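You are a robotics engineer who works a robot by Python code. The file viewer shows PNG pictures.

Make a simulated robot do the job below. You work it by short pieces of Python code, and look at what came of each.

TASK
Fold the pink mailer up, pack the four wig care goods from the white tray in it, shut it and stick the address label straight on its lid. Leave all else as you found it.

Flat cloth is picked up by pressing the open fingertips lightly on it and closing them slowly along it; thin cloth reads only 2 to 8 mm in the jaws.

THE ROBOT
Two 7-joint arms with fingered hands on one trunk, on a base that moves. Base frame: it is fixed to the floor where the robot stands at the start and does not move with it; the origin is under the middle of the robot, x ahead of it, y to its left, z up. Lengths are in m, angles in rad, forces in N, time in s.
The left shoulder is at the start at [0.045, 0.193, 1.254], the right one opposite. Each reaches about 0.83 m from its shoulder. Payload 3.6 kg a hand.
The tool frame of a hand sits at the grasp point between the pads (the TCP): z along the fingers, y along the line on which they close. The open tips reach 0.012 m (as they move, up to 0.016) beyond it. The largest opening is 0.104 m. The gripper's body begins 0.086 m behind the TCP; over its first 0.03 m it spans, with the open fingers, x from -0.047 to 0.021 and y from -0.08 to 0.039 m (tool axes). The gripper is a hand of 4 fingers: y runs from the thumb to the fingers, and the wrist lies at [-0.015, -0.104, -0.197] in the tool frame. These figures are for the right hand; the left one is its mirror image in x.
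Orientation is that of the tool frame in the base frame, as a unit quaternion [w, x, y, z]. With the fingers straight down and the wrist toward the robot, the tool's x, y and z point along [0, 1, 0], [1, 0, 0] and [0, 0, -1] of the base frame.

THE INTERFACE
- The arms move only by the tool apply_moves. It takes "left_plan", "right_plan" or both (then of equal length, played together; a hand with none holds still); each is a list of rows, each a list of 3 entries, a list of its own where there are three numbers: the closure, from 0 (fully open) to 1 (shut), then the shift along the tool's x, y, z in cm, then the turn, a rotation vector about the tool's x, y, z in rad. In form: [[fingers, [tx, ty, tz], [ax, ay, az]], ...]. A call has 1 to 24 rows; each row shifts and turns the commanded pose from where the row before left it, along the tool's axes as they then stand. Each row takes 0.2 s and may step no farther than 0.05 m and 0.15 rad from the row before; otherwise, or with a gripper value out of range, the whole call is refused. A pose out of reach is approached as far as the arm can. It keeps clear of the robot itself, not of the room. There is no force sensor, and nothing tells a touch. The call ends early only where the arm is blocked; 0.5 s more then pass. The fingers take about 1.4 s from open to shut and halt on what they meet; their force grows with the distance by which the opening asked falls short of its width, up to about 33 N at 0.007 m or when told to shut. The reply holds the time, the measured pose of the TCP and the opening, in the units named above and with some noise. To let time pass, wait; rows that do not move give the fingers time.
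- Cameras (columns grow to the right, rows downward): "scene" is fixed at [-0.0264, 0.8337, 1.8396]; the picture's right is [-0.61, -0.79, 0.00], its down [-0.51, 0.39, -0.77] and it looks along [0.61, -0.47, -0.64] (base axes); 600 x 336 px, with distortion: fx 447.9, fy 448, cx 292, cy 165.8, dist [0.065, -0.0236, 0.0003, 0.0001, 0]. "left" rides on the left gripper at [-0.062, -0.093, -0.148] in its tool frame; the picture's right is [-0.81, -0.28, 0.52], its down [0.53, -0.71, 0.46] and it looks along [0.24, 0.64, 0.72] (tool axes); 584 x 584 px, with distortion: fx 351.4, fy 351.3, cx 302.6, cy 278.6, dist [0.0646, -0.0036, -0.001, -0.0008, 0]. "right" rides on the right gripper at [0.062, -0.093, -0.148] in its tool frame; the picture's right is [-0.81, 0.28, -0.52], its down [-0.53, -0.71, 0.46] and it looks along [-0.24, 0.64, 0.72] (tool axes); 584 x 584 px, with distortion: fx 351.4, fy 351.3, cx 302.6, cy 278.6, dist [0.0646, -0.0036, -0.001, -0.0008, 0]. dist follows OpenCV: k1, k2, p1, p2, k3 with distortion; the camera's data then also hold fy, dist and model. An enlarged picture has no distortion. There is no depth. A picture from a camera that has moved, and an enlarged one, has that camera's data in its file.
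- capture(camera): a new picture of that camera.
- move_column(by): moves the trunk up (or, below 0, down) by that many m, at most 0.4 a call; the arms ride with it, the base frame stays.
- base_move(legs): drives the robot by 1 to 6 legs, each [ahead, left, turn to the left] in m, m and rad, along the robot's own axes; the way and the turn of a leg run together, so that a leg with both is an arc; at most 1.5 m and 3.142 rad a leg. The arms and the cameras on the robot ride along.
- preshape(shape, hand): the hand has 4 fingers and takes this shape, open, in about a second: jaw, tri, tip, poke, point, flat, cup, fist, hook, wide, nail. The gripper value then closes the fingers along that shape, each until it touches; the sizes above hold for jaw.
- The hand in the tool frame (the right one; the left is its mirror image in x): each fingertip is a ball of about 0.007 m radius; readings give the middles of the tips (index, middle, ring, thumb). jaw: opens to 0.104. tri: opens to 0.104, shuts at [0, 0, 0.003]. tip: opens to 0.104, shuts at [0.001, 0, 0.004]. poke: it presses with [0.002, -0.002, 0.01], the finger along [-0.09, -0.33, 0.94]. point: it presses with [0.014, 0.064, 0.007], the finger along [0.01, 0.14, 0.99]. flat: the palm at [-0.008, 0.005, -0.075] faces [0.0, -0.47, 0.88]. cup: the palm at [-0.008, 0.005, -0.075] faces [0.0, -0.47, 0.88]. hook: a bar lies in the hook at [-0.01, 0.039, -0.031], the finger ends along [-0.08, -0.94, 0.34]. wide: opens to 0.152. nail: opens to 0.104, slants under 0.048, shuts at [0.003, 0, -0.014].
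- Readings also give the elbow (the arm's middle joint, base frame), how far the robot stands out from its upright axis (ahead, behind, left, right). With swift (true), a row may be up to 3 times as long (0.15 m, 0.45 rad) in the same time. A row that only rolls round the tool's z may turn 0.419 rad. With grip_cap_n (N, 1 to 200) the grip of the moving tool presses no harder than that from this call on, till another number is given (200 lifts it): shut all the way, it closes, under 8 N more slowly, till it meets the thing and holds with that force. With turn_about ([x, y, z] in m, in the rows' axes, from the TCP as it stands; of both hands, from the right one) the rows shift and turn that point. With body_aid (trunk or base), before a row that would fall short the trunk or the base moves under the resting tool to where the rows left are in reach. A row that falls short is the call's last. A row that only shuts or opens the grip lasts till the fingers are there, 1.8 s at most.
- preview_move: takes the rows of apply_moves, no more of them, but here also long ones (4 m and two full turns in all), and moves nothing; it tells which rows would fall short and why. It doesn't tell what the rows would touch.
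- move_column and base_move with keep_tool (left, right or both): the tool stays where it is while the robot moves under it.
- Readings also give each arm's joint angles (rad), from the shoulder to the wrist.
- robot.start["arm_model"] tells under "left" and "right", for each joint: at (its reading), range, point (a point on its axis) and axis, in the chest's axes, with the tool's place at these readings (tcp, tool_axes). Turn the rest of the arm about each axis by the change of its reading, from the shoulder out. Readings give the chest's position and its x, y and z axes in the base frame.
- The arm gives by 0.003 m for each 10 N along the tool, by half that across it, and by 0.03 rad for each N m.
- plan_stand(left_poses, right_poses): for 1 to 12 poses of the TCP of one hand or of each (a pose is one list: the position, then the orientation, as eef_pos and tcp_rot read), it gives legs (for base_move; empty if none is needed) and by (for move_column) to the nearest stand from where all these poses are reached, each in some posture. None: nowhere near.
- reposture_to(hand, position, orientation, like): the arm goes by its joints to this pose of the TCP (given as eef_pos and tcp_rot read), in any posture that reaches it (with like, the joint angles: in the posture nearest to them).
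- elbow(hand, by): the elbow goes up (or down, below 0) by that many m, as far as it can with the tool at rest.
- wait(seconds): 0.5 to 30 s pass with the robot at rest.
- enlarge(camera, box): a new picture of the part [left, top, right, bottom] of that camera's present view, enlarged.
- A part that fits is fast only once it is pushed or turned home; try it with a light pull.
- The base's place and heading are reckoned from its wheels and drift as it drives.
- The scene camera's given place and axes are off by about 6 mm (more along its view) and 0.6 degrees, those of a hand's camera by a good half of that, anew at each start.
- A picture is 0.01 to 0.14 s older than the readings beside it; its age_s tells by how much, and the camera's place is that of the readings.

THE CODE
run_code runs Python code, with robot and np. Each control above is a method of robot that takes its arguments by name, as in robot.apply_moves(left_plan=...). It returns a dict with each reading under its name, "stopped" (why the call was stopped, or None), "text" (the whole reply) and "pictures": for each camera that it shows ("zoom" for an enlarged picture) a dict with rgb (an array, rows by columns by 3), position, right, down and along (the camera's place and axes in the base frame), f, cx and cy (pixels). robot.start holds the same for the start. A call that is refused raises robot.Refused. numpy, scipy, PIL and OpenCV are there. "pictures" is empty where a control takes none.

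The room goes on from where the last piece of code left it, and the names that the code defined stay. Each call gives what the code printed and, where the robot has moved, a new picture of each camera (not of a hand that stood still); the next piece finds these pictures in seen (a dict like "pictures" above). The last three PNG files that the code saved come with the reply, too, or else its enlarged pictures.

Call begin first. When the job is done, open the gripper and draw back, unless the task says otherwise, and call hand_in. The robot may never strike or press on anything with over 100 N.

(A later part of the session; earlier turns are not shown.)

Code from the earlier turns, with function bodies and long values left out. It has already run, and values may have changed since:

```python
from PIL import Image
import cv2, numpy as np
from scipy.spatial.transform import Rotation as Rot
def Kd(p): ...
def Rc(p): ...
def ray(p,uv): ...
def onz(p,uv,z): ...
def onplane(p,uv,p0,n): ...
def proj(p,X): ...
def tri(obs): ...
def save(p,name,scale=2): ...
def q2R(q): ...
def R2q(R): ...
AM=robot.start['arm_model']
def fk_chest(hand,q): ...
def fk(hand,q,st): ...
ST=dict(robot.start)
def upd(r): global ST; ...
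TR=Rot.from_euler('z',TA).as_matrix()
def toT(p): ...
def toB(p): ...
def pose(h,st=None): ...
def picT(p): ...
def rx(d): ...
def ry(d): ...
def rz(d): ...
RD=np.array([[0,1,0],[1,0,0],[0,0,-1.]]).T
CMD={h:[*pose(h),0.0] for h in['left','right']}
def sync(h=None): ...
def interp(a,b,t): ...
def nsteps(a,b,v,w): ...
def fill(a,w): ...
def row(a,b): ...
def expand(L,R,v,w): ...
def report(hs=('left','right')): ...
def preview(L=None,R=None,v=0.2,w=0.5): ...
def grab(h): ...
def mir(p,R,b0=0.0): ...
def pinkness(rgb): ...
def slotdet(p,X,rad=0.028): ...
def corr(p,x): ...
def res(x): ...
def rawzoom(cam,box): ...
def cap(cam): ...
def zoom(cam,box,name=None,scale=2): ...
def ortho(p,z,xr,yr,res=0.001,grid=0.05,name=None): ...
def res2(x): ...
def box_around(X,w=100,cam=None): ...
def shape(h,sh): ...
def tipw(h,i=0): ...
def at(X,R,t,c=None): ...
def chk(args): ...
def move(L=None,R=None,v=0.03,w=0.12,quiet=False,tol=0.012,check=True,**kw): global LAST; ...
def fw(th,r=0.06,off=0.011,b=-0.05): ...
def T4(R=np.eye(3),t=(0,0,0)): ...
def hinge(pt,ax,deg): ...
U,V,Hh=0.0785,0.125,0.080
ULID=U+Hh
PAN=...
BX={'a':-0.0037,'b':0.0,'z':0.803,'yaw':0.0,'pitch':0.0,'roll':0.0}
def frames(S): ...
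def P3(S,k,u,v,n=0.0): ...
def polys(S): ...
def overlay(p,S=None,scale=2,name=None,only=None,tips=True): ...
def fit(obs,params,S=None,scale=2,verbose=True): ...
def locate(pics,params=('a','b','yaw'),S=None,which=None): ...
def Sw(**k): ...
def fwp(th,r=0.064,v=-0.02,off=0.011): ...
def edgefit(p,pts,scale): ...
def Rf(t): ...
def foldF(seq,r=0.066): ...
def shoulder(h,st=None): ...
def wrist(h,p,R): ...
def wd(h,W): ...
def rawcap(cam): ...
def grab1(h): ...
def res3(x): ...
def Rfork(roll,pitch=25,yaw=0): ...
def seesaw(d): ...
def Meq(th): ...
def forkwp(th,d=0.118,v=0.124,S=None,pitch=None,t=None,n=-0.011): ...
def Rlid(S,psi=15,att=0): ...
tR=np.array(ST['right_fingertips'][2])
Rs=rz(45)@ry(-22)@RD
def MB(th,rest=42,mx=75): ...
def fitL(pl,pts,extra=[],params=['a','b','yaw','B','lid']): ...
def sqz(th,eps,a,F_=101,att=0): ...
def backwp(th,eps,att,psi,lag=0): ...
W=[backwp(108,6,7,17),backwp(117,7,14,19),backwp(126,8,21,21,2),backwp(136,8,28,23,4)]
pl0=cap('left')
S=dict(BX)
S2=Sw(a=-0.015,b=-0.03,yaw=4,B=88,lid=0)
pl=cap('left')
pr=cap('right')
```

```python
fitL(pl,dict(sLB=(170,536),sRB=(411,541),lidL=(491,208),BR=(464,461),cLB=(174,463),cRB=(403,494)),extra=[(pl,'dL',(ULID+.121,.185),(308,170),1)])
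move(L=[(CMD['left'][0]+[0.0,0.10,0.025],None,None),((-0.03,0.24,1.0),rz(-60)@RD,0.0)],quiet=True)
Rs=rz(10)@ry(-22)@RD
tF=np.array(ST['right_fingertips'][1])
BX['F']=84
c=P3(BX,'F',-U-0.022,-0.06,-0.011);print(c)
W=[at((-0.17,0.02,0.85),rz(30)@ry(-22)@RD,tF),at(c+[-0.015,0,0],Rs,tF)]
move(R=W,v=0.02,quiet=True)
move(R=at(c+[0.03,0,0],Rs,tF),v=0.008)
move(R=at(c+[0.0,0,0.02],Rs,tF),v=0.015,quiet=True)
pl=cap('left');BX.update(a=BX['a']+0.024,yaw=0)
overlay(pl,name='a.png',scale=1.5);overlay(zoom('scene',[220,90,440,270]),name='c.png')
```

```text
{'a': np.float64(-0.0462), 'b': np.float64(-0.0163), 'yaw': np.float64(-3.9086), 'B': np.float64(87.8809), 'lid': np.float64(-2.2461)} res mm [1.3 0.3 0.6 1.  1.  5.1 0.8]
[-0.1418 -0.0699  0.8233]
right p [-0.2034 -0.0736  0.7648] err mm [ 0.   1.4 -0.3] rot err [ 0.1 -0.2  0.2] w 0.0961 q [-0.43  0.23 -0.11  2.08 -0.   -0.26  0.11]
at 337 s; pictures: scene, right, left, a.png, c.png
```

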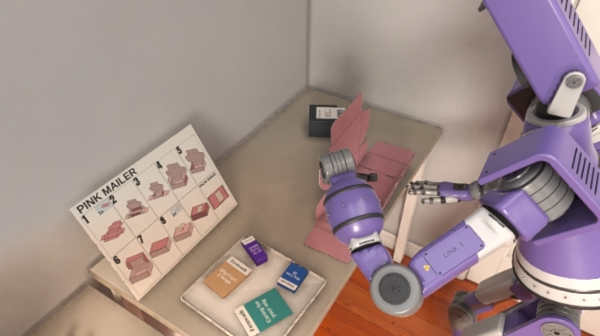

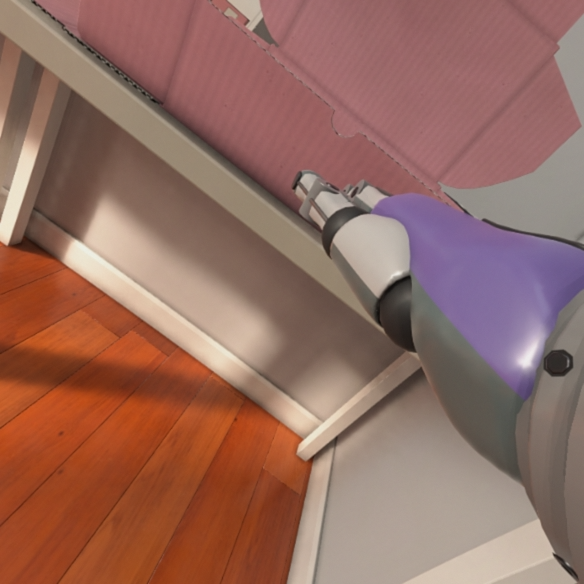

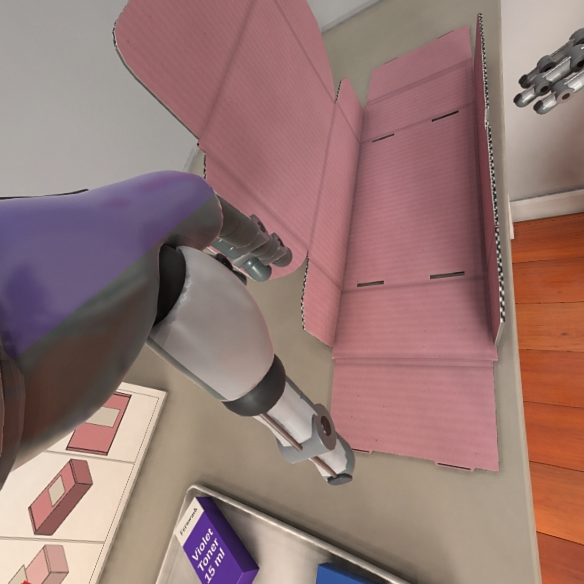

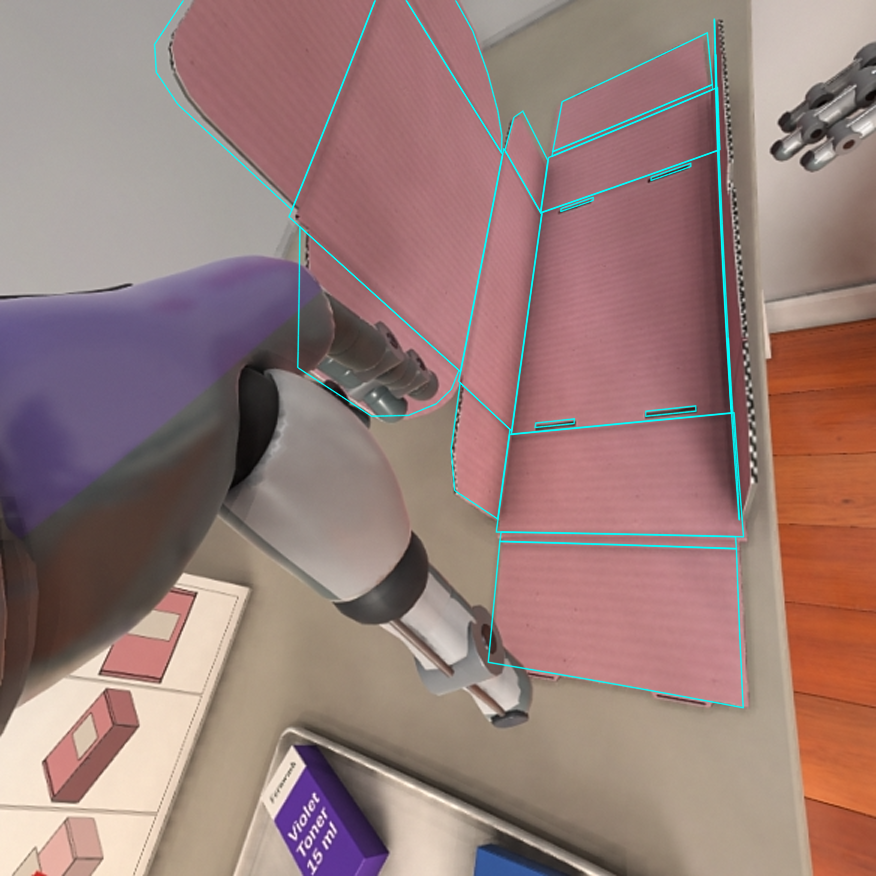

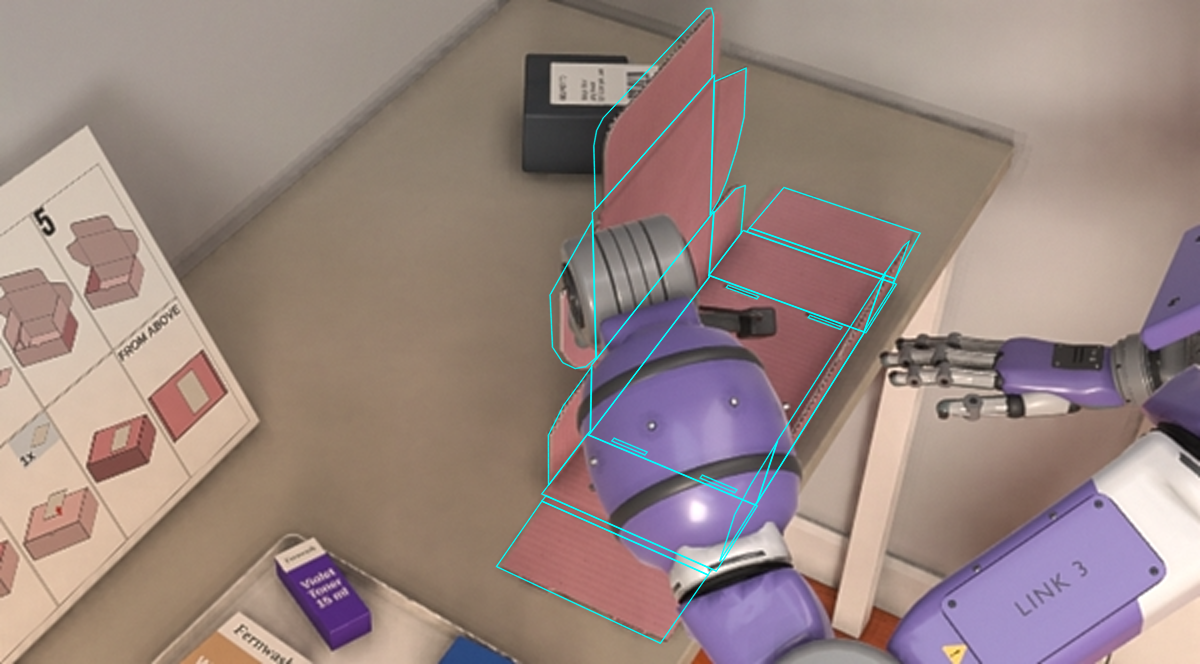

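```python
locate([pl]);BX.update(B=87.5,lid=0,F=80)
KN=np.array([[0.010,0.024,-0.080],[-0.012,0.028,-0.076],[-0.034,0.024,-0.080]]);TB=np.array([0.002,-0.032,-0.105])
def chain(A,B,L,out,fr,rad):
    d=np.linalg.norm(B-A);e=(B-A)/d;n=out-e*(out@e);n/=np.linalg.norm(n)
    al=0.0
    for al in np.linspace(0,3.0,300):
        if (np.sinc(al/np.pi))*L<=d: break
    pts=[]
    for f,r in zip(fr,rad):
        if al<1e-3: p=A+(B-A)*f
        else:
            Rr=d/2/np.sin(al);t=-al+2*al*f;p=(A+B)/2+e*Rr*np.sin(t)+n*Rr*(np.cos(t)-np.cos(al))
        pts.append((*p,r))
    return pts
def spheres(h,tips=None):
    T=np.array(tips if tips is not None else ST[h+'_fingertips'],float).copy()
    if h=='left': T[:,0]*=-1
    S=[];N=[]
    for i in range(3):
        e=T[i]-KN[i];out=np.array([0,e[2],-e[1]])
        c=chain(KN[i],T[i],0.092,out,[0,.17,.34,.5,.63,.76,.88,1],[.011,.009,.009,.0105,.008,.0095,.0075,.0075]);S+=c;N+=['f%d_%d'%(i,j) for j in range(8)]
    e=T[3]-TB;out=np.array([0,-e[2],e[1]])
    S+=chain(TB,T[3],0.120,out,[0,.15,.3,.45,.58,.7,.8,.9,1],[.014,.017,.016,.012,.009,.009,.0105,.008,.008]);N+=['t_%d'%j for j in range(9)]
    for f in(0.15,0.4,0.65,0.9):
        for x in(0.004,-0.013,-0.030):
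            S.append((x*(1-0.2*f)-0.013*0.2*f,0.024-0.085*f,-0.082-0.056*f,0.016+0.004*f));N.append('palm')
    S+=[(-0.015,-0.071,-0.153,0.036),(-0.015,-0.1045,-0.197,0.052),(0.062,-0.100,-0.158,0.018)];N+=['flange','wrist','cam']
    S=np.array(S)
    if h=='left': S[:,0]*=-1
    return S,N
def hand_world(h,p=None,R=None,tips=None):
    if p is None: p,R=pose(h)
    S,N=spheres(h,tips);return p+S[:,:3]@R.T,S[:,3],N
def draw_hand(im,pic,h,scale,**k):
    C,r,N=hand_world(h,**k);d=(C-pic['position'])@pic['along']
    for c,ri,di in zip(C,r,d):
        if di>0.03:
            uv=(proj(pic,c)[0]+0.5)*scale
            if np.abs(uv).max()<5000: cv2.circle(im,(int(uv[0]),int(uv[1])),int(pic['f']*ri/di*scale),(255,255,0),1,cv2.LINE_AA)
    return im
def poly_dist(P2,q):
    P2=np.array(P2,float);A=P2;B=np.roll(P2,-1,0);E=B-A
    t=np.clip(((q[:,None,:]-A)*E).sum(-1)/(E*E).sum(-1),0,1);D=np.linalg.norm(q[:,None,:]-(A+t[...,None]*E),axis=-1).min(1)
    cr=E[None,:,0]*(q[:,None,1]-A[None,:,1])-E[None,:,1]*(q[:,None,0]-A[None,:,0]);ins=(cr>=0).all(1)|(cr<=0).all(1)
    return np.where(ins,0,D)
def clear(h,p,R,S=None,tips=None,thr=0.006,skip=()):
    S=S or BX;C,r,N=hand_world(h,np.array(p),R,tips);Fm=frames(S);out=[]
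    for k in PAN:
        if k in skip: continue
        L=(np.linalg.inv(Fm[k])@np.c_[C,np.ones(len(C))].T).T
        d=np.hypot(poly_dist(PAN[k][3],L[:,:2]),np.maximum(np.abs(L[:,2]+0.0013)-0.0013,0))-r
        for i in np.argsort(d)[:2]:
            if d[i]<thr: out.append('%s/%s %.0f'%(k,N[i],d[i]*1000))
    d=np.where(C[:,0]>-0.135,C[:,2]-r-0.80,1);i=d.argmin()
    if d[i]<thr: out.append('table/%s %.0f'%(N[i],d[i]*1000))
    d=np.where((C[:,0]+r>-0.11)&(C[:,0]-r<0.23)&(C[:,1]+r>0.33),C[:,2]-r-0.835,1);i=d.argmin()
    if d[i]<thr: out.append('tray/%s %.0f'%(N[i],d[i]*1000))
    d=C[:,1]-r+0.535;i=d.argmin()
    if d[i]<0.03: out.append('WALL/%s %.0f'%(N[i],d[i]*1000))
    return out
def hh(pl_,Rl,pr_,Rr,tl=None,tr=None):
    A,ra,Na=hand_world('left',np.array(pl_),Rl,tl);B,rb,Nb=hand_world('right',np.array(pr_),Rr,tr)
    D=np.linalg.norm(A[:,None]-B[None],axis=-1)-ra[:,None]-rb[None];i,j=np.unravel_index(D.argmin(),D.shape);return '%s-%s %.0f'%(Na[i],Nb[j],D.min()*1000)
ps=zoom('scene',[300,130,470,250]);im=overlay(ps,only=['x']);draw_hand(im,ps,'right',2);draw_hand(im,ps,'left',2);Image.fromarray(im).save('c.png')
im=overlay(pl,only=['x'],scale=1.5);draw_hand(im,pl,'right',1.5);draw_hand(im,pl,'left',1.5);Image.fromarray(im).save('a.png')
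```

```text
{'a': np.float64(-0.0224), 'b': np.float64(-0.0144), 'yaw': np.float64(0.7993)} res mm [0.9 1.1 0.6 0.9]
at 337 s; pictures: c.png, a.png
```

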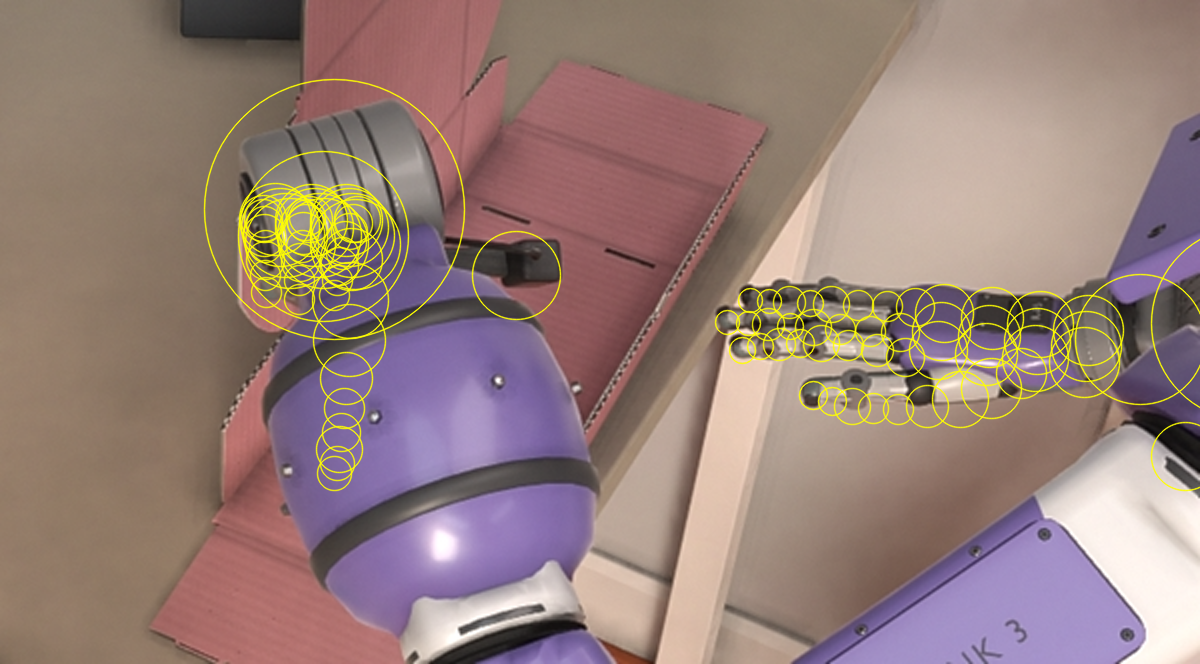

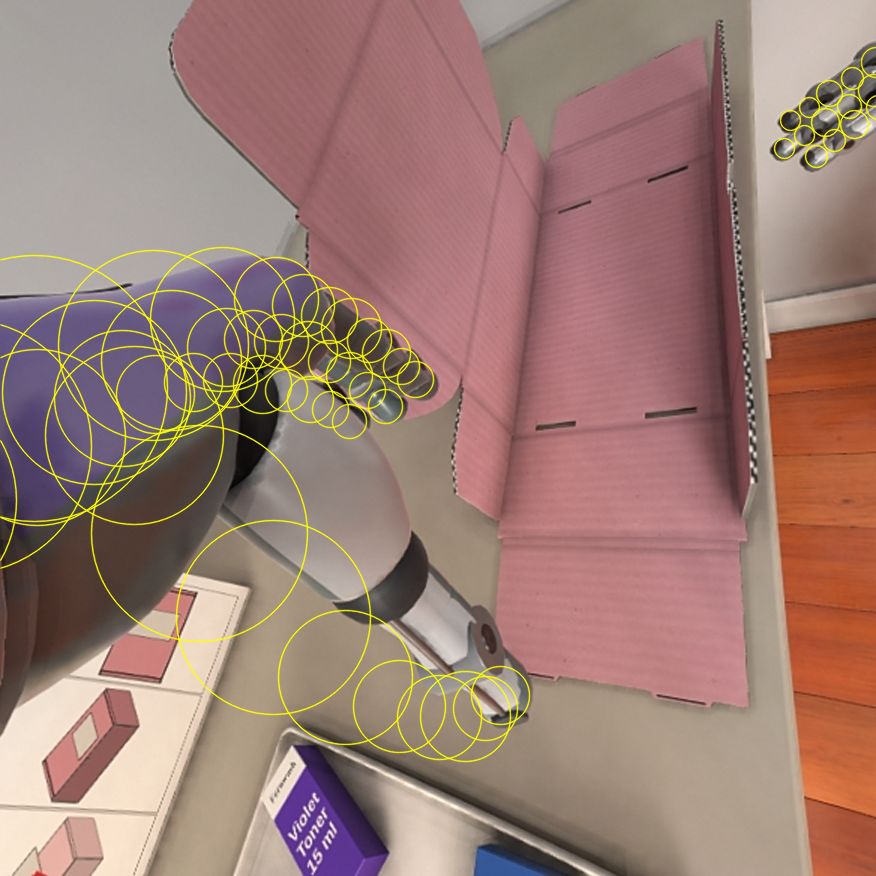

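```python
TB=np.array([0.003,-0.019,-0.097])
def spheres(h,tips=None):
    T=np.array(tips if tips is not None else ST[h+'_fingertips'],float).copy()
    if h=='left': T[:,0]*=-1
    S=[];N=[]
    for i in range(3):
        e=T[i]-KN[i];out=np.array([0,e[2],-e[1]])
        c=chain(KN[i],T[i],0.091,out,[0,.17,.34,.5,.63,.76,.88,1],[.011,.009,.009,.0105,.008,.0095,.0075,.0075]);S+=c;N+=['f%d_%d'%(i,j) for j in range(8)]
    e=T[3]-TB;out=np.array([0,-e[2],e[1]])
    S+=chain(TB,T[3],0.1065,out,[0,.15,.3,.45,.58,.7,.8,.9,1],[.012,.014,.014,.011,.008,.009,.010,.008,.008]);N+=['t_%d'%j for j in range(9)]
    for f in(0.15,0.4,0.65,0.9):
        for x in(0.004,-0.013,-0.030):
            S.append((x*(1-0.2*f)-0.013*0.2*f,0.024-0.085*f,-0.082-0.056*f,0.015+0.004*f));N.append('palm')
    S+=[(-0.015,-0.071,-0.153,0.034),(-0.015,-0.1045,-0.197,0.050),(0.062,-0.098,-0.155,0.017)];N+=['flange','wrist','cam']
    S=np.array(S)
    if h=='left': S[:,0]*=-1
    return S,N
im=overlay(pl,only=['x'],scale=1.5);draw_hand(im,pl,'left',1.5)
im2=overlay(pl,only=['x'],scale=1.5);im2=cv2.resize(pl0['rgb'],None,fx=1.5,fy=1.5)
draw_hand(im2,pl,'left',1.5,tips=[[-0.006,0.014,0.0032],[0.0116,0.0131,0.0027],[0.0272,0.0121,-0.0001],[-0.0007,0.0004,-0.0003]])
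Image.fromarray(np.hstack([im,im2])).save('a.png')
TW=[[-0.0056,0.0821,-0.014],[0.0103,0.081,-0.012],[0.0275,0.0785,-0.0132],[-0.0022,-0.0827,-0.0135]]
def bx(u,v,z): return np.array([*P3(BX,'base',u,v)[:2],z])
Rw=rz(BX['yaw']-88.8)@RD@rx(-0.3)
for u_ in(0.005,0.012,0.02): print(u_,clear('left',bx(u_,0,0.796),Rw,Sw(F=141),TW,thr=0.02,skip=['base']))
```

```text
0.005 ['F/f0_3 5', 'F/f0_2 7', 'lid/wrist 19', 'dL/wrist 19', 'table/f1_7 1']
0.012 ['F/f0_3 11', 'F/f0_2 13', 'lid/wrist 12', 'dL/wrist 12', 'table/f1_7 1']
0.02 ['F/f0_3 19', 'B/f2_0 16', 'B/palm 17', 'lid/wrist 4', 'lid/palm 17', 'dL/wrist 5', 'table/f1_7 1']
at 337 s; pictures: a.png
```

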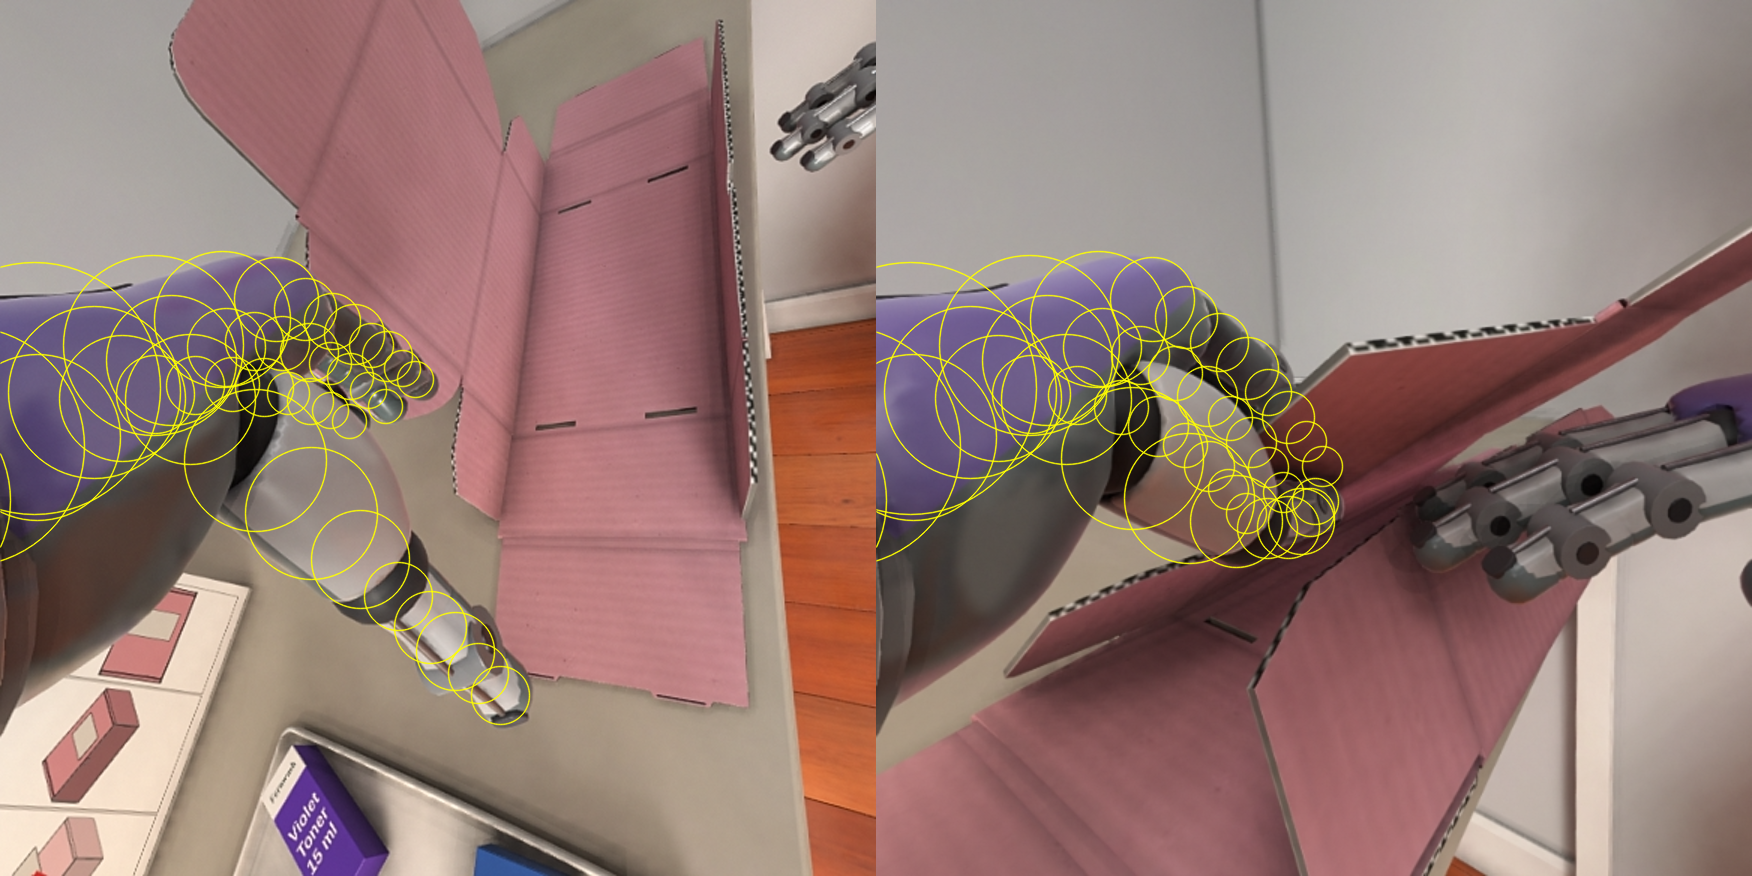

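```python
def pathchk(L=None,R=None,S=None,thr=0.005,skip=(),tl=None,tr=None):
    seq=expand(L,R,0.02,0.12);best={}
    for h,q in seq.items():
        for i,x in enumerate(q[1:]):
            for s_ in clear(h,x[0],x[1],S,tl if h=='left' else tr,thr,skip):
                k,d=s_.rsplit(' ',1);k=h[0]+':'+k.split('/')[0];d=float(d)
                if k not in best or d<best[k][0]: best[k]=(d,s_.split('/')[1].split()[0],'%d/%d'%(i+1,len(q)-1))
    n=len(next(iter(seq.values())));m=None
    for i in range(n):
        l=seq['left'][i] if 'left' in seq else CMD['left'];r=seq['right'][i] if 'right' in seq else CMD['right']
        t=hh(l[0],l[1],r[0],r[1],tl,tr)
        if m is None or float(t.split()[1])<float(m.split()[1]): m=t
    print('clear:',best,'hands',m)
shape('left','wide')
W=[((-0.03,0.20,0.98),Rw),(bx(0.002,0,0.92),Rw),(bx(0.010,0,0.81),Rw)]
pathchk(L=W);move(L=W,quiet=True)
move(L=(bx(0.010,0,0.789),Rw),v=0.01)
vv=-0.025
def Rf(t): return rz(8)@ry(t)@RD
W=[at(fwp(78,v=vv,r=0.066)+[-0.012,0,0.0],Rf(-28),tF)]
move(R=W,v=0.02,quiet=True)
W=[at(fwp(t,v=vv,r=0.066),Rf(-28+max(0,t-75)*0.3),tF) for t in (80,96,112,128,144)]
pathchk(R=W,skip=['F'])
move(R=W,v=0.03,w=0.14)
pl1=cap('left')
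move(R=[at((-0.08,-0.04,0.875),Rf(-22),tF),at((-0.14,-0.05,0.88),Rf(-22),tF)],v=0.03,quiet=True)
upd(robot.wait(seconds=1))
pl2=cap('left')
Image.fromarray(np.hstack([overlay(pl1,Sw(F=140),1.5),overlay(pl2,Sw(F=94),1.5)])).save('a.png')
```

```text
clear: {} hands f0_3-f1_7 107
left p [-0.013  -0.0166  0.7947] err mm [-0.7 -2.4  5.7] rot err [-0.5 -0.2 -0.2] w 0.1518 q [ 1.06  0.06 -0.96  1.05  1.13 -1.06 -0.94]
clear: {} hands f0_0-f1_7 19
right p [-0.1597 -0.0424  0.8187] err mm [-2.7  1.   1.7] rot err [-0.1 -0.5  0. ] w 0.0961 q [-0.03  0.53 -0.46  2.29 -0.16 -1.04  0.62]
at 349 s; pictures: scene, right, left, a.png
```

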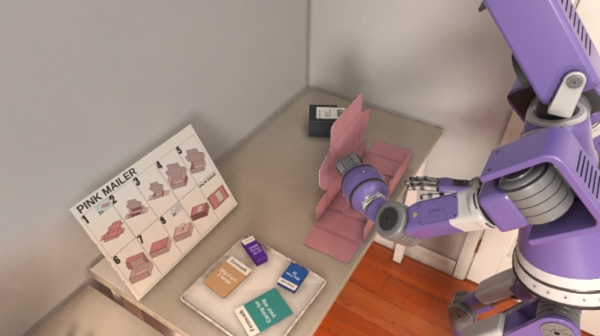

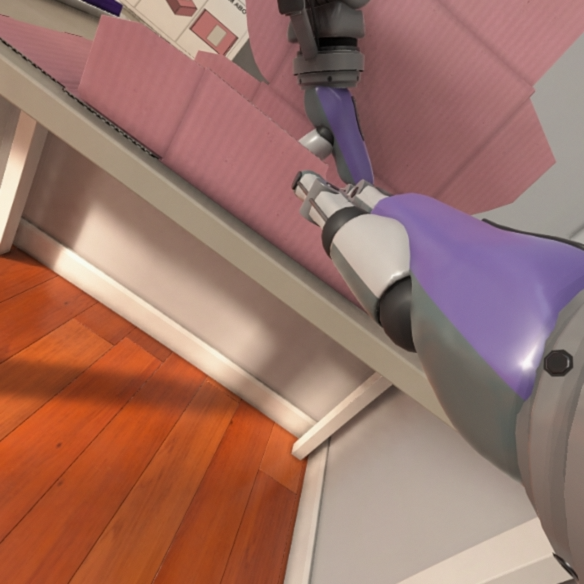

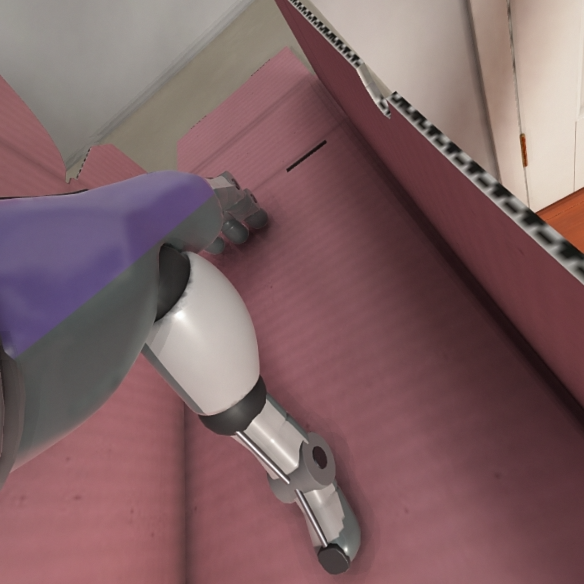

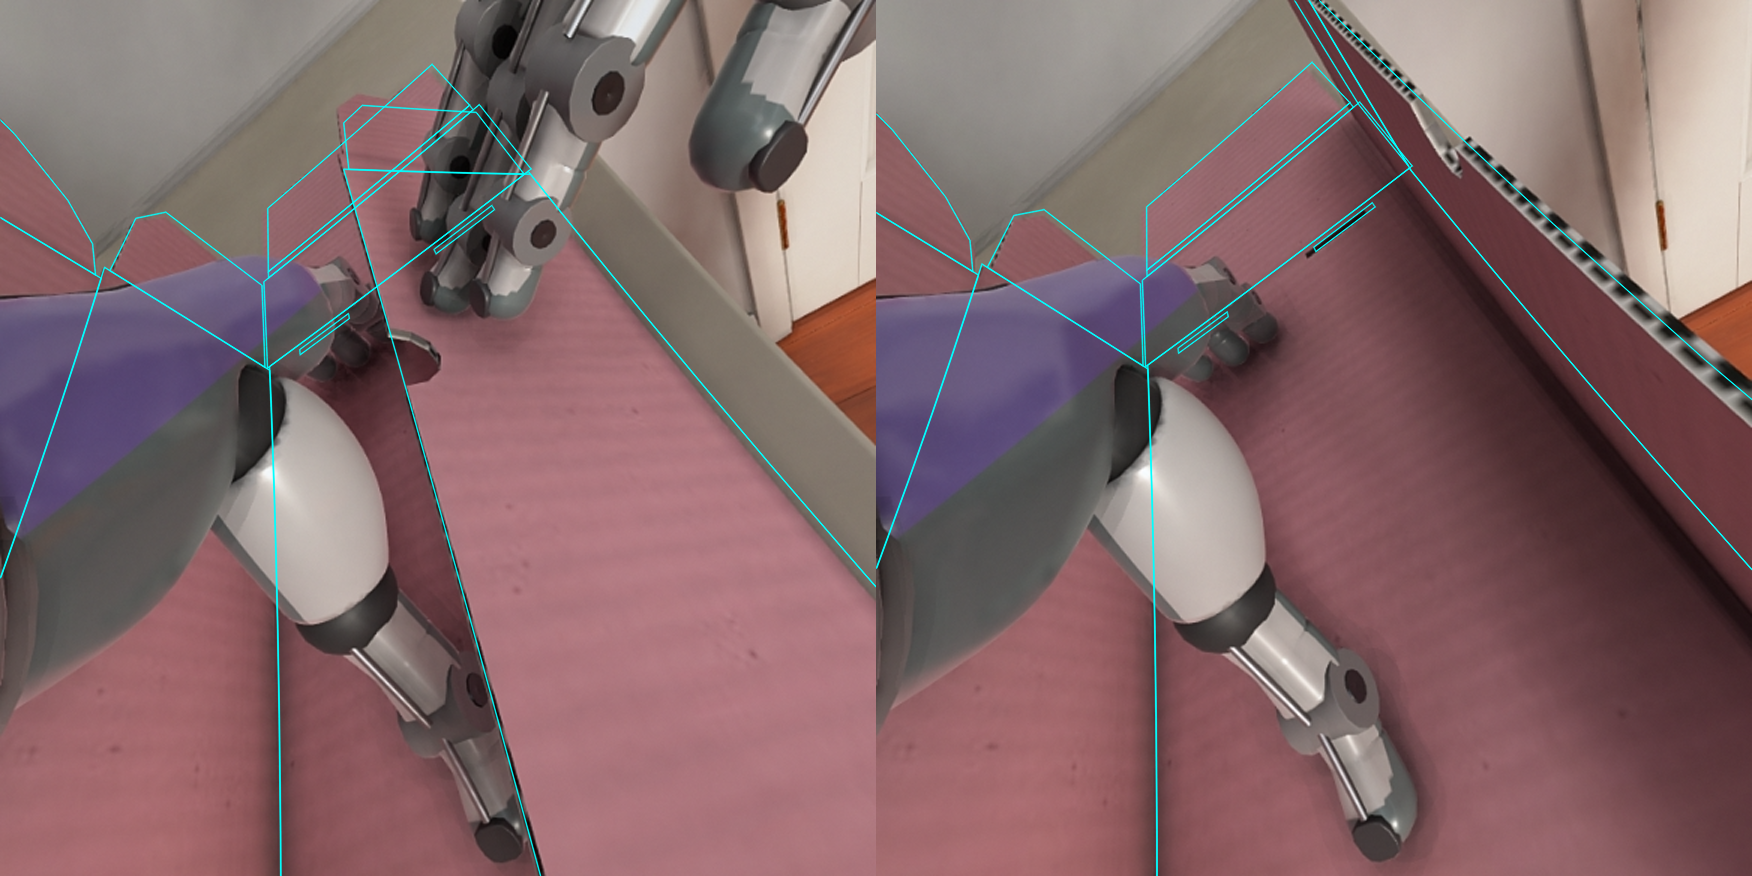

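```python
BX['F']=95
def hold(h,u,v,z=0.789):
    R=rz(BX['yaw']+(-88.8 if h=='left' else 88.5))@RD@rx(-0.3 if h=='left' else -1.0)
    return (bx(u,v,z),R)
move(L=[hold('left',0.010,0,0.81),hold('left',0.0,0.075,0.81),hold('left',0.0,0.075,0.80)],v=0.02,quiet=True)
move(L=hold('left',0.0,0.075),v=0.01)
W=[at((-0.13,-0.10,0.91),Rf(-20),tF),at((-0.06,-0.18,0.94),rz(30)@ry(-5)@RD,tF),((-0.08,-0.28,0.93),rz(70)@RD)]
pathchk(R=W);wd('right',W);move(R=W,quiet=True)
shape('right','tip');move(R=(None,None,0.3));print(ST['right_fingertips'],toT(ST['right_elbow']))
tI=np.array(ST['right_fingertips'][0])
def earwp(h,ear,ang,r=0.058,hz=0.046,yaw=88,tilt=5,n=-0.010,t=None):
    sgn=1 if ear[2]=='L' else -1;su_=-1 if ear[1]=='F' else 1
    S=Sw(**{ear:ang,'F':min(BX['F'],90),'B':min(BX['B'],90)})
    X=P3(S,ear,su_*(U+hz),sgn*(0.122+r),n)
    R=rz(BX['yaw']-sgn*yaw)@ry(-tilt)@RD
    return at(X,R,tI if t is None else t)
for ear in('eFR','eBR'):
    for ang in(-5,20,45,70,90,115,140):
        w=earwp('right',ear,ang);print(ear,ang,clear('right',w[0],w[1],Sw(F=89,**{ear:max(ang,0)},**({'eFR':92} if ear=='eBR' else {})),thr=0.008),hh(*CMD['left'][:2],w[0],w[1]),np.round(wrist('right',w[0],w[1]),2))
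```

```text
left p [-0.0225  0.0586  0.7943] err mm [ 0.9 -2.   5.3] rot err [-0.5 -0.3 -0.2] w 0.1518 q [ 1.    0.27 -0.94  1.26  1.2  -1.1  -0.96]
clear: {} hands f0_3-f1_7 108
right wrist [-0.386 -0.14   1.004] dist 0.26
right wrist [-0.253 -0.296  1.098] dist 0.314
right wrist [-0.102 -0.383  1.127] dist 0.461
right p [-0.0827 -0.2787  0.9286] err mm [-2.7  1.3 -1.4] rot err [ 0.3  0.  -0.2] w 0.0738 q [-0.93  1.78  0.77  1.61  2.38 -0.86 -1.46]
[[0.0003, 0.0422, 0.0037], [-0.0093, -0.0039, -0.0472], [-0.026, -0.0074, -0.0553], [0.0, -0.0444, 0.0031]] [-0.3587 -0.4067  1.2608]
eFR -5 ['eFR/f0_5 4', 'eFR/f0_7 4'] f0_7-f0_7 184 [-0.1  -0.36  1.04]
eFR 20 ['eFR/f0_5 -2', 'eFR/f0_6 -1'] f0_7-f0_7 175 [-0.08 -0.36  1.04]
eFR 45 ['eFR/f0_5 -4', 'eFR/f0_6 -2'] f0_7-f0_7 159 [-0.05 -0.35  1.04]
eFR 70 ['eFR/f0_5 -5', 'eFR/f0_6 -2'] f1_5-f0_7 138 [-0.04 -0.33  1.04]
eFR 90 ['eFR/f0_5 -5', 'eFR/f0_6 -2'] f1_5-f0_7 118 [-0.03 -0.31  1.04]
eFR 115 ['eFR/f0_5 -5', 'eFR/f0_6 -2'] f0_5-f0_7 94 [-0.03 -0.29  1.04]
eFR 140 ['eFR/f0_5 -5', 'eFR/f0_6 -2'] f0_5-f0_7 75 [-0.04 -0.26  1.04]
eBR -5 ['eBR/f0_5 -0', 'eBR/f0_4 2'] f2_5-f0_5 172 [ 0.09 -0.36  1.04]
eBR 20 ['eBR/f0_5 -6', 'eBR/f0_6 -2'] f2_5-f0_5 167 [ 0.06 -0.36  1.04]
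eBR 45 ['eBR/f0_5 -6', 'eBR/f0_6 -3', 'dR/f2_1 5'] f2_7-f0_7 154 [ 0.04 -0.35  1.04]
eBR 70 ['eBR/f0_5 -6', 'eBR/f0_6 -3'] f1_5-f0_6 134 [ 0.02 -0.33  1.04]
eBR 90 ['eBR/f0_5 -5', 'eBR/f0_6 -2'] f1_5-f0_7 114 [ 0.01 -0.31  1.04]
eBR 115 ['eBR/f0_5 -4', 'eBR/f0_6 -2'] f1_5-f0_7 90 [ 0.01 -0.28  1.04]
eBR 140 ['lid/f2_0 4', 'lid/f2_1 5', 'eBR/f0_5 -2', 'eBR/f0_6 -0', 'dR/f2_0 5', 'dR/palm 5'] f2_5-f0_7 70 [ 0.03 -0.26  1.04]
at 357 s; pictures: scene, right, left
```

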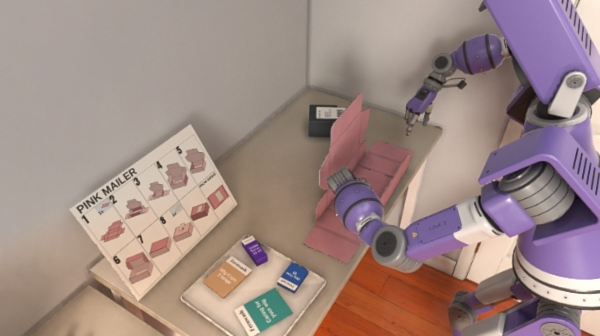

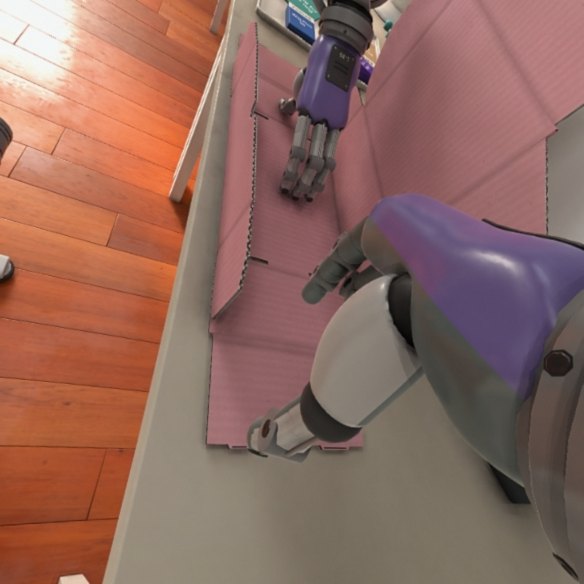

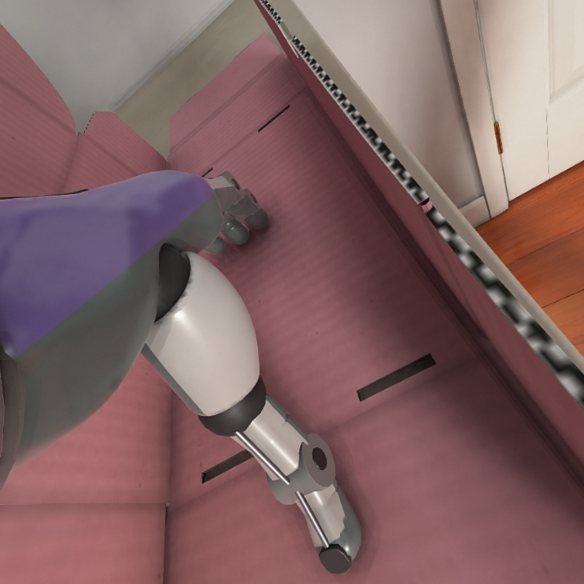

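```python
r=upd(robot.elbow(hand='right',by=-0.15));sync('right');CMD['right'][2]=0.3;print(toT(ST['right_elbow']),ST['right_joint angles'])
Rn=rz(BX['yaw']+97)@ry(-8)@RD
def nudge(F_,v): return at(P3(Sw(F=F_),'F',-U-0.068,v,0.008),Rn,tI)
w0=nudge(108,-0.09)
W=[(w0[0]+[0,-0.06,0.06],Rn),(w0[0]+[0,0,0.04],Rn),w0]
pathchk(R=W);move(R=W,quiet=True)
move(R=[nudge(95,-0.09),nudge(86,-0.09)],v=0.006,quiet=True)
move(R=[nudge(102,-0.09)],v=0.01,quiet=True)
BX['F']=89
w=earwp('right','eFR',-10,tilt=14)
W=[(CMD['right'][0]+[0,0,0.05],None),(w[0]+[0,0,0.07],w[1]),w]
pathchk(R=W);move(R=W,quiet=True)
pr=cap('right');overlay(pr,name='b.png',scale=1.5)
```

```text
[-0.3654 -0.4085  1.2477] [-1.047, 1.745, 0.944, 1.616, 2.309, -0.89, -1.415]
clear: {} hands f0_5-f0_7 91
chunk 0 of 10 right hand would fall short: row 10 (row 10: joint 1, 5 at its end (1 is at the shoulder); short by 0.006 m and 0.0 rad; another posture of the arm reaches the last pose; with body_aid the robot looks for a place from which the rows are in reach)
right fingertips at the last pose, as now bent (base frame): [[0.672, -0.123, 0.864], [0.705, -0.165, 0.908], [0.721, -0.161, 0.916], [0.713, -0.198, 0.853]]
Traceback (most recent call last):
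  File "code66", line 7, in <module>
    pathchk(R=W);move(R=W,quiet=True)
                 ~~~~^^^^^^^^^^^^^^^^
  File "code18", line 15, in move
    print('chunk',s,'of',n,t);raise RuntimeError('preview short')
                              ^^^^^^^^^^^^^^^^^^^^^^^^^^^^^^^^^^^
RuntimeError: preview short
at 358 s; pictures: scene
```

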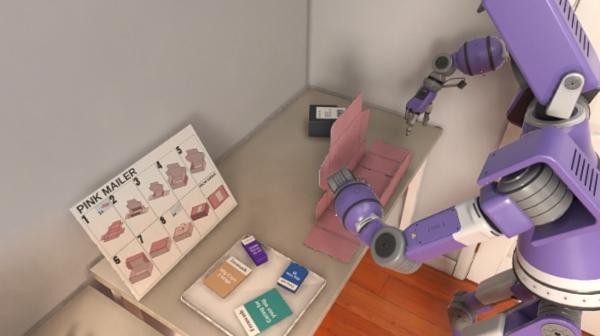

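```python
def fkT(h,q):
    p,R,pts,axs=fk(h,q,ST);return toT(p),TR.T@R,np.array([toT(x) for x in pts]),axs@TR
def ik(h,p,R,q0,qpref=None,it=120):
    q=np.array(q0,float);rg=np.array(AM[h]['range']);qpref=q.copy() if qpref is None else np.array(qpref)
    for _ in range(it):
        p_,R_,pts,axs=fkT(h,q);e=np.r_[p-p_,0.3*Rot.from_matrix(R@R_.T).as_rotvec()]
        J=np.r_[np.cross(axs,p_-pts).T,0.3*axs.T];Ji=J.T@np.linalg.inv(J@J.T+1e-5*np.eye(6))
        dq=Ji@e+(np.eye(7)-Ji@J)@(qpref-q)*(0.1 if _<it-15 else 0);q=np.clip(q+np.clip(dq,-0.2,0.2),rg[:,0]+0.01,rg[:,1]-0.01)
    return q,float(np.linalg.norm(e)),pts[3]
def jpath(h,q1,n=12):
    q0=np.array(ST[h+'_joint angles'])
    for t in np.linspace(0,1,n):
        p,R,pts,_=fkT(h,q0+(q1-q0)*t);o='left' if h=='right' else 'right'
        print(round(t,2),'tcp',np.round(p,3),'elbow',np.round(pts[3],2),'wrist',np.round(pts[5],2),clear(h,p,R,thr=0.02),hh(*(pose('left') if h=='right' else (p,R)),*((p,R) if h=='right' else pose('right'))))
pt=np.array([-0.08,-0.22,0.97]);Rt=rz(70)@RD
q,e,el=ik('right',pt,Rt,[0.8,0.8,-0.7,1.8,1.0,-1.2,-0.3]);print(q,e,el)
jpath('right',q)
```

```text
[ 0.5898  1.1124 -0.1719  1.8173  1.6715 -1.3733 -0.922 ] 3.2831761176151596e-16 [-0.3813 -0.3815  1.1211]
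0.0 tcp [-0.083 -0.279  0.93 ] elbow [-0.37 -0.41  1.25] wrist [-0.1  -0.38  1.13] [] f0_5-f0_7 230
0.09 tcp [-0.092 -0.3    0.942] elbow [-0.38 -0.41  1.25] wrist [-0.12 -0.4   1.14] [] f0_5-f0_7 255
0.18 tcp [-0.103 -0.316  0.951] elbow [-0.4  -0.41  1.25] wrist [-0.13 -0.41  1.15] [] f0_5-f0_7 275
0.27 tcp [-0.112 -0.326  0.956] elbow [-0.42 -0.42  1.24] wrist [-0.14 -0.42  1.16] [] f0_5-f0_7 288
0.36 tcp [-0.12  -0.329  0.958] elbow [-0.43 -0.42  1.23] wrist [-0.15 -0.42  1.16] [] f0_5-f0_7 294
0.45 tcp [-0.126 -0.327  0.958] elbow [-0.44 -0.42  1.22] wrist [-0.15 -0.42  1.16] [] f0_5-f0_7 293
0.55 tcp [-0.127 -0.319  0.956] elbow [-0.44 -0.41  1.2 ] wrist [-0.16 -0.41  1.16] [] f0_5-f0_7 286
0.64 tcp [-0.124 -0.307  0.955] elbow [-0.44 -0.41  1.18] wrist [-0.15 -0.41  1.15] [] f0_5-f0_7 274
0.73 tcp [-0.118 -0.289  0.954] elbow [-0.43 -0.4   1.16] wrist [-0.14 -0.39  1.15] [] f0_5-f0_7 257
0.82 tcp [-0.108 -0.269  0.956] elbow [-0.42 -0.4   1.15] wrist [-0.13 -0.37  1.15] [] f0_5-f0_7 237
0.91 tcp [-0.095 -0.245  0.961] elbow [-0.4  -0.39  1.13] wrist [-0.12 -0.35  1.16] [] f0_5-f0_7 217
1.0 tcp [-0.08 -0.22  0.97] elbow [-0.38 -0.38  1.12] wrist [-0.1  -0.32  1.17] [] f0_3-f0_7 197
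at 358 s; pictures: none, as the robot has not moved
```

```python
def repost(h,p,R,q):
    c=CMD[h][2];r=upd(robot.reposture_to(hand=h,position=[float(x) for x in toB(p)],orientation=R2q(TR@R),like=[float(x) for x in q]));sync(h);report([h]);print('elbow',toT(ST[h+'_elbow']))
repost('right',pt,Rt,q)
r=upd(robot.elbow(hand='right',by=-0.06));sync('right');print(toT(ST['right_elbow']),ST['right_joint angles'])
w0=nudge(108,-0.09)
W=[(w0[0]+[0,-0.06,0.06],Rn),(w0[0]+[0,0,0.04],Rn),w0]
pathchk(R=W);move(R=W,quiet=True)
move(R=[nudge(95,-0.09),nudge(86,-0.09)],v=0.006,quiet=True)
move(R=[nudge(102,-0.09)],v=0.01,quiet=True)
BX['F']=89
w=earwp('right','eFR',-10,tilt=14)
W=[(CMD['right'][0]+[0,0,0.05],None),(w[0]+[0,0,0.07],w[1]),w]
pathchk(R=W);move(R=W)
pr=cap('right');overlay(pr,name='b.png',scale=1.5);overlay(cap('left'),name='a.png',scale=1.5)
```

```text
right p [-0.0803 -0.2201  0.9687] err mm [0. 0. 0.] rot err [0. 0. 0.] w 0.0729 q [ 0.58  1.11 -0.17  1.82  1.66 -1.37 -0.92]
elbow [-0.3819 -0.3824  1.1179]
[-0.3702 -0.345   1.0663] [0.552, 0.871, 0.054, 1.815, 1.484, -1.623, -0.923]
clear: {} hands f0_5-f0_7 91
clear: {} hands f0_5-f0_7 95
right p [-0.121  -0.2347  0.8436] err mm [-1.3  0.2  2. ] rot err [-0.  0.  0.] w 0.0745 q [ 0.44  0.8  -0.03  1.38  1.69 -1.62 -1.67]
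at 370 s; pictures: scene, right, b.png, a.png
```

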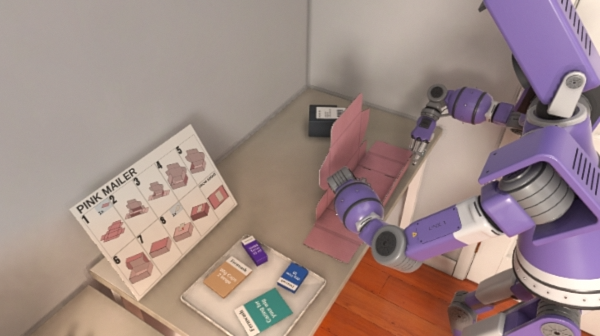

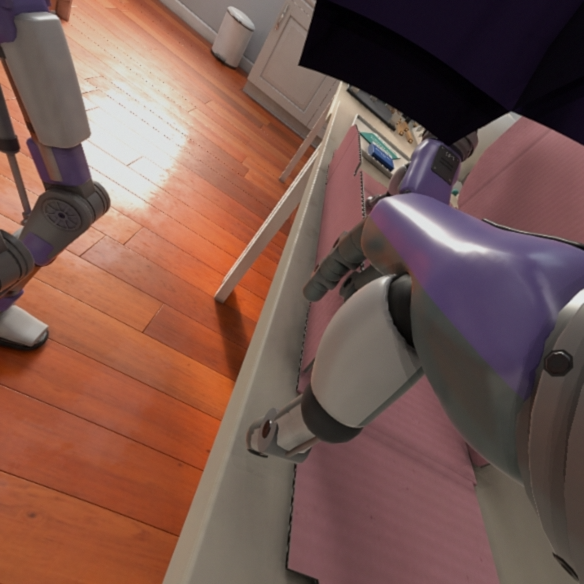

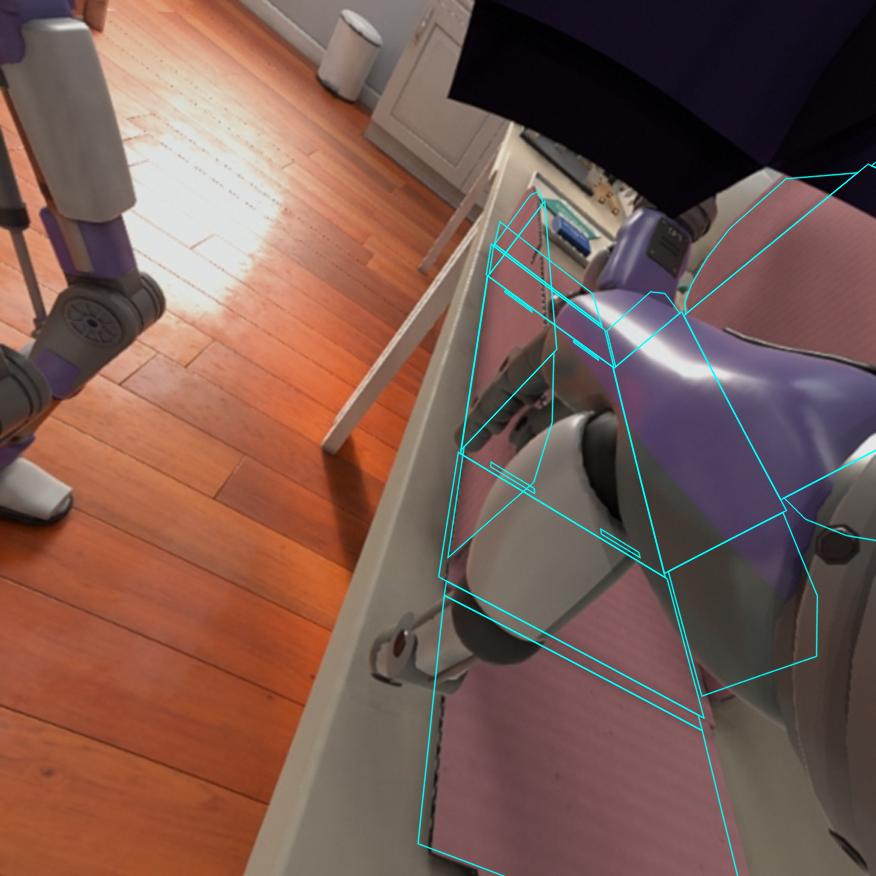

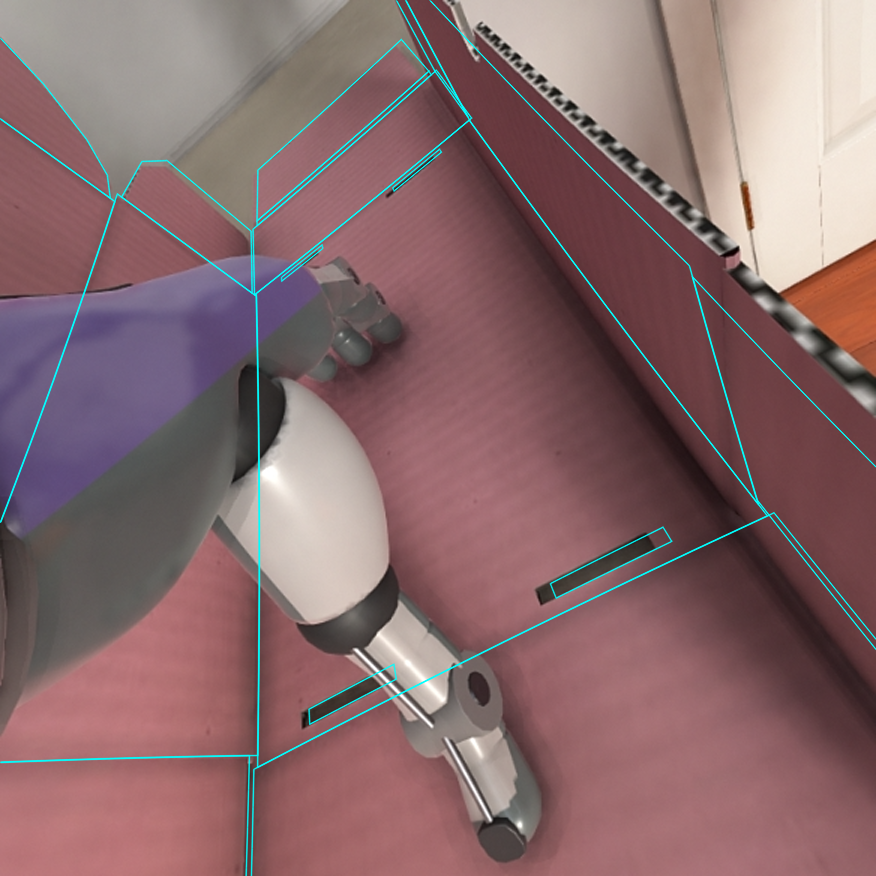

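```python
locate([cap('left')],params=('a','b'));BX['F']=88
W=[earwp('right','eFR',a_,tilt=14,yaw=84) for a_ in(0,22,45,68,90,107,124,140)]
pathchk(R=W,skip=['eFR']);move(R=W,v=0.03)
pl1=cap('left')
W=[earwp('right','eFR',a_,tilt=14,yaw=84) for a_ in(120,100,80,65)]
move(R=W,v=0.02,quiet=True)
upd(robot.wait(seconds=0.5));pl2=cap('left')
Image.fromarray(np.hstack([overlay(pl1,Sw(eFR=138),1.5),overlay(pl2,Sw(eFR=90),1.5)])).save('a.png')
overlay(zoom('scene',[320,130,440,210]),Sw(eFR=90),name='c.png')
```

```text
{'a': np.float64(-0.0195), 'b': np.float64(-0.0139)} res mm [1.6 9.  0.6]
clear: {} hands f0_5-f0_7 74
right p [-0.057  -0.143   0.8472] err mm [-0.  -2.9  3.7] rot err [ 0.3 -0.5  0. ] w 0.0764 q [ 0.62  0.64 -0.17  1.41  1.54 -1.5  -1.45]
at 374 s; pictures: scene, right, a.png, c.png
```

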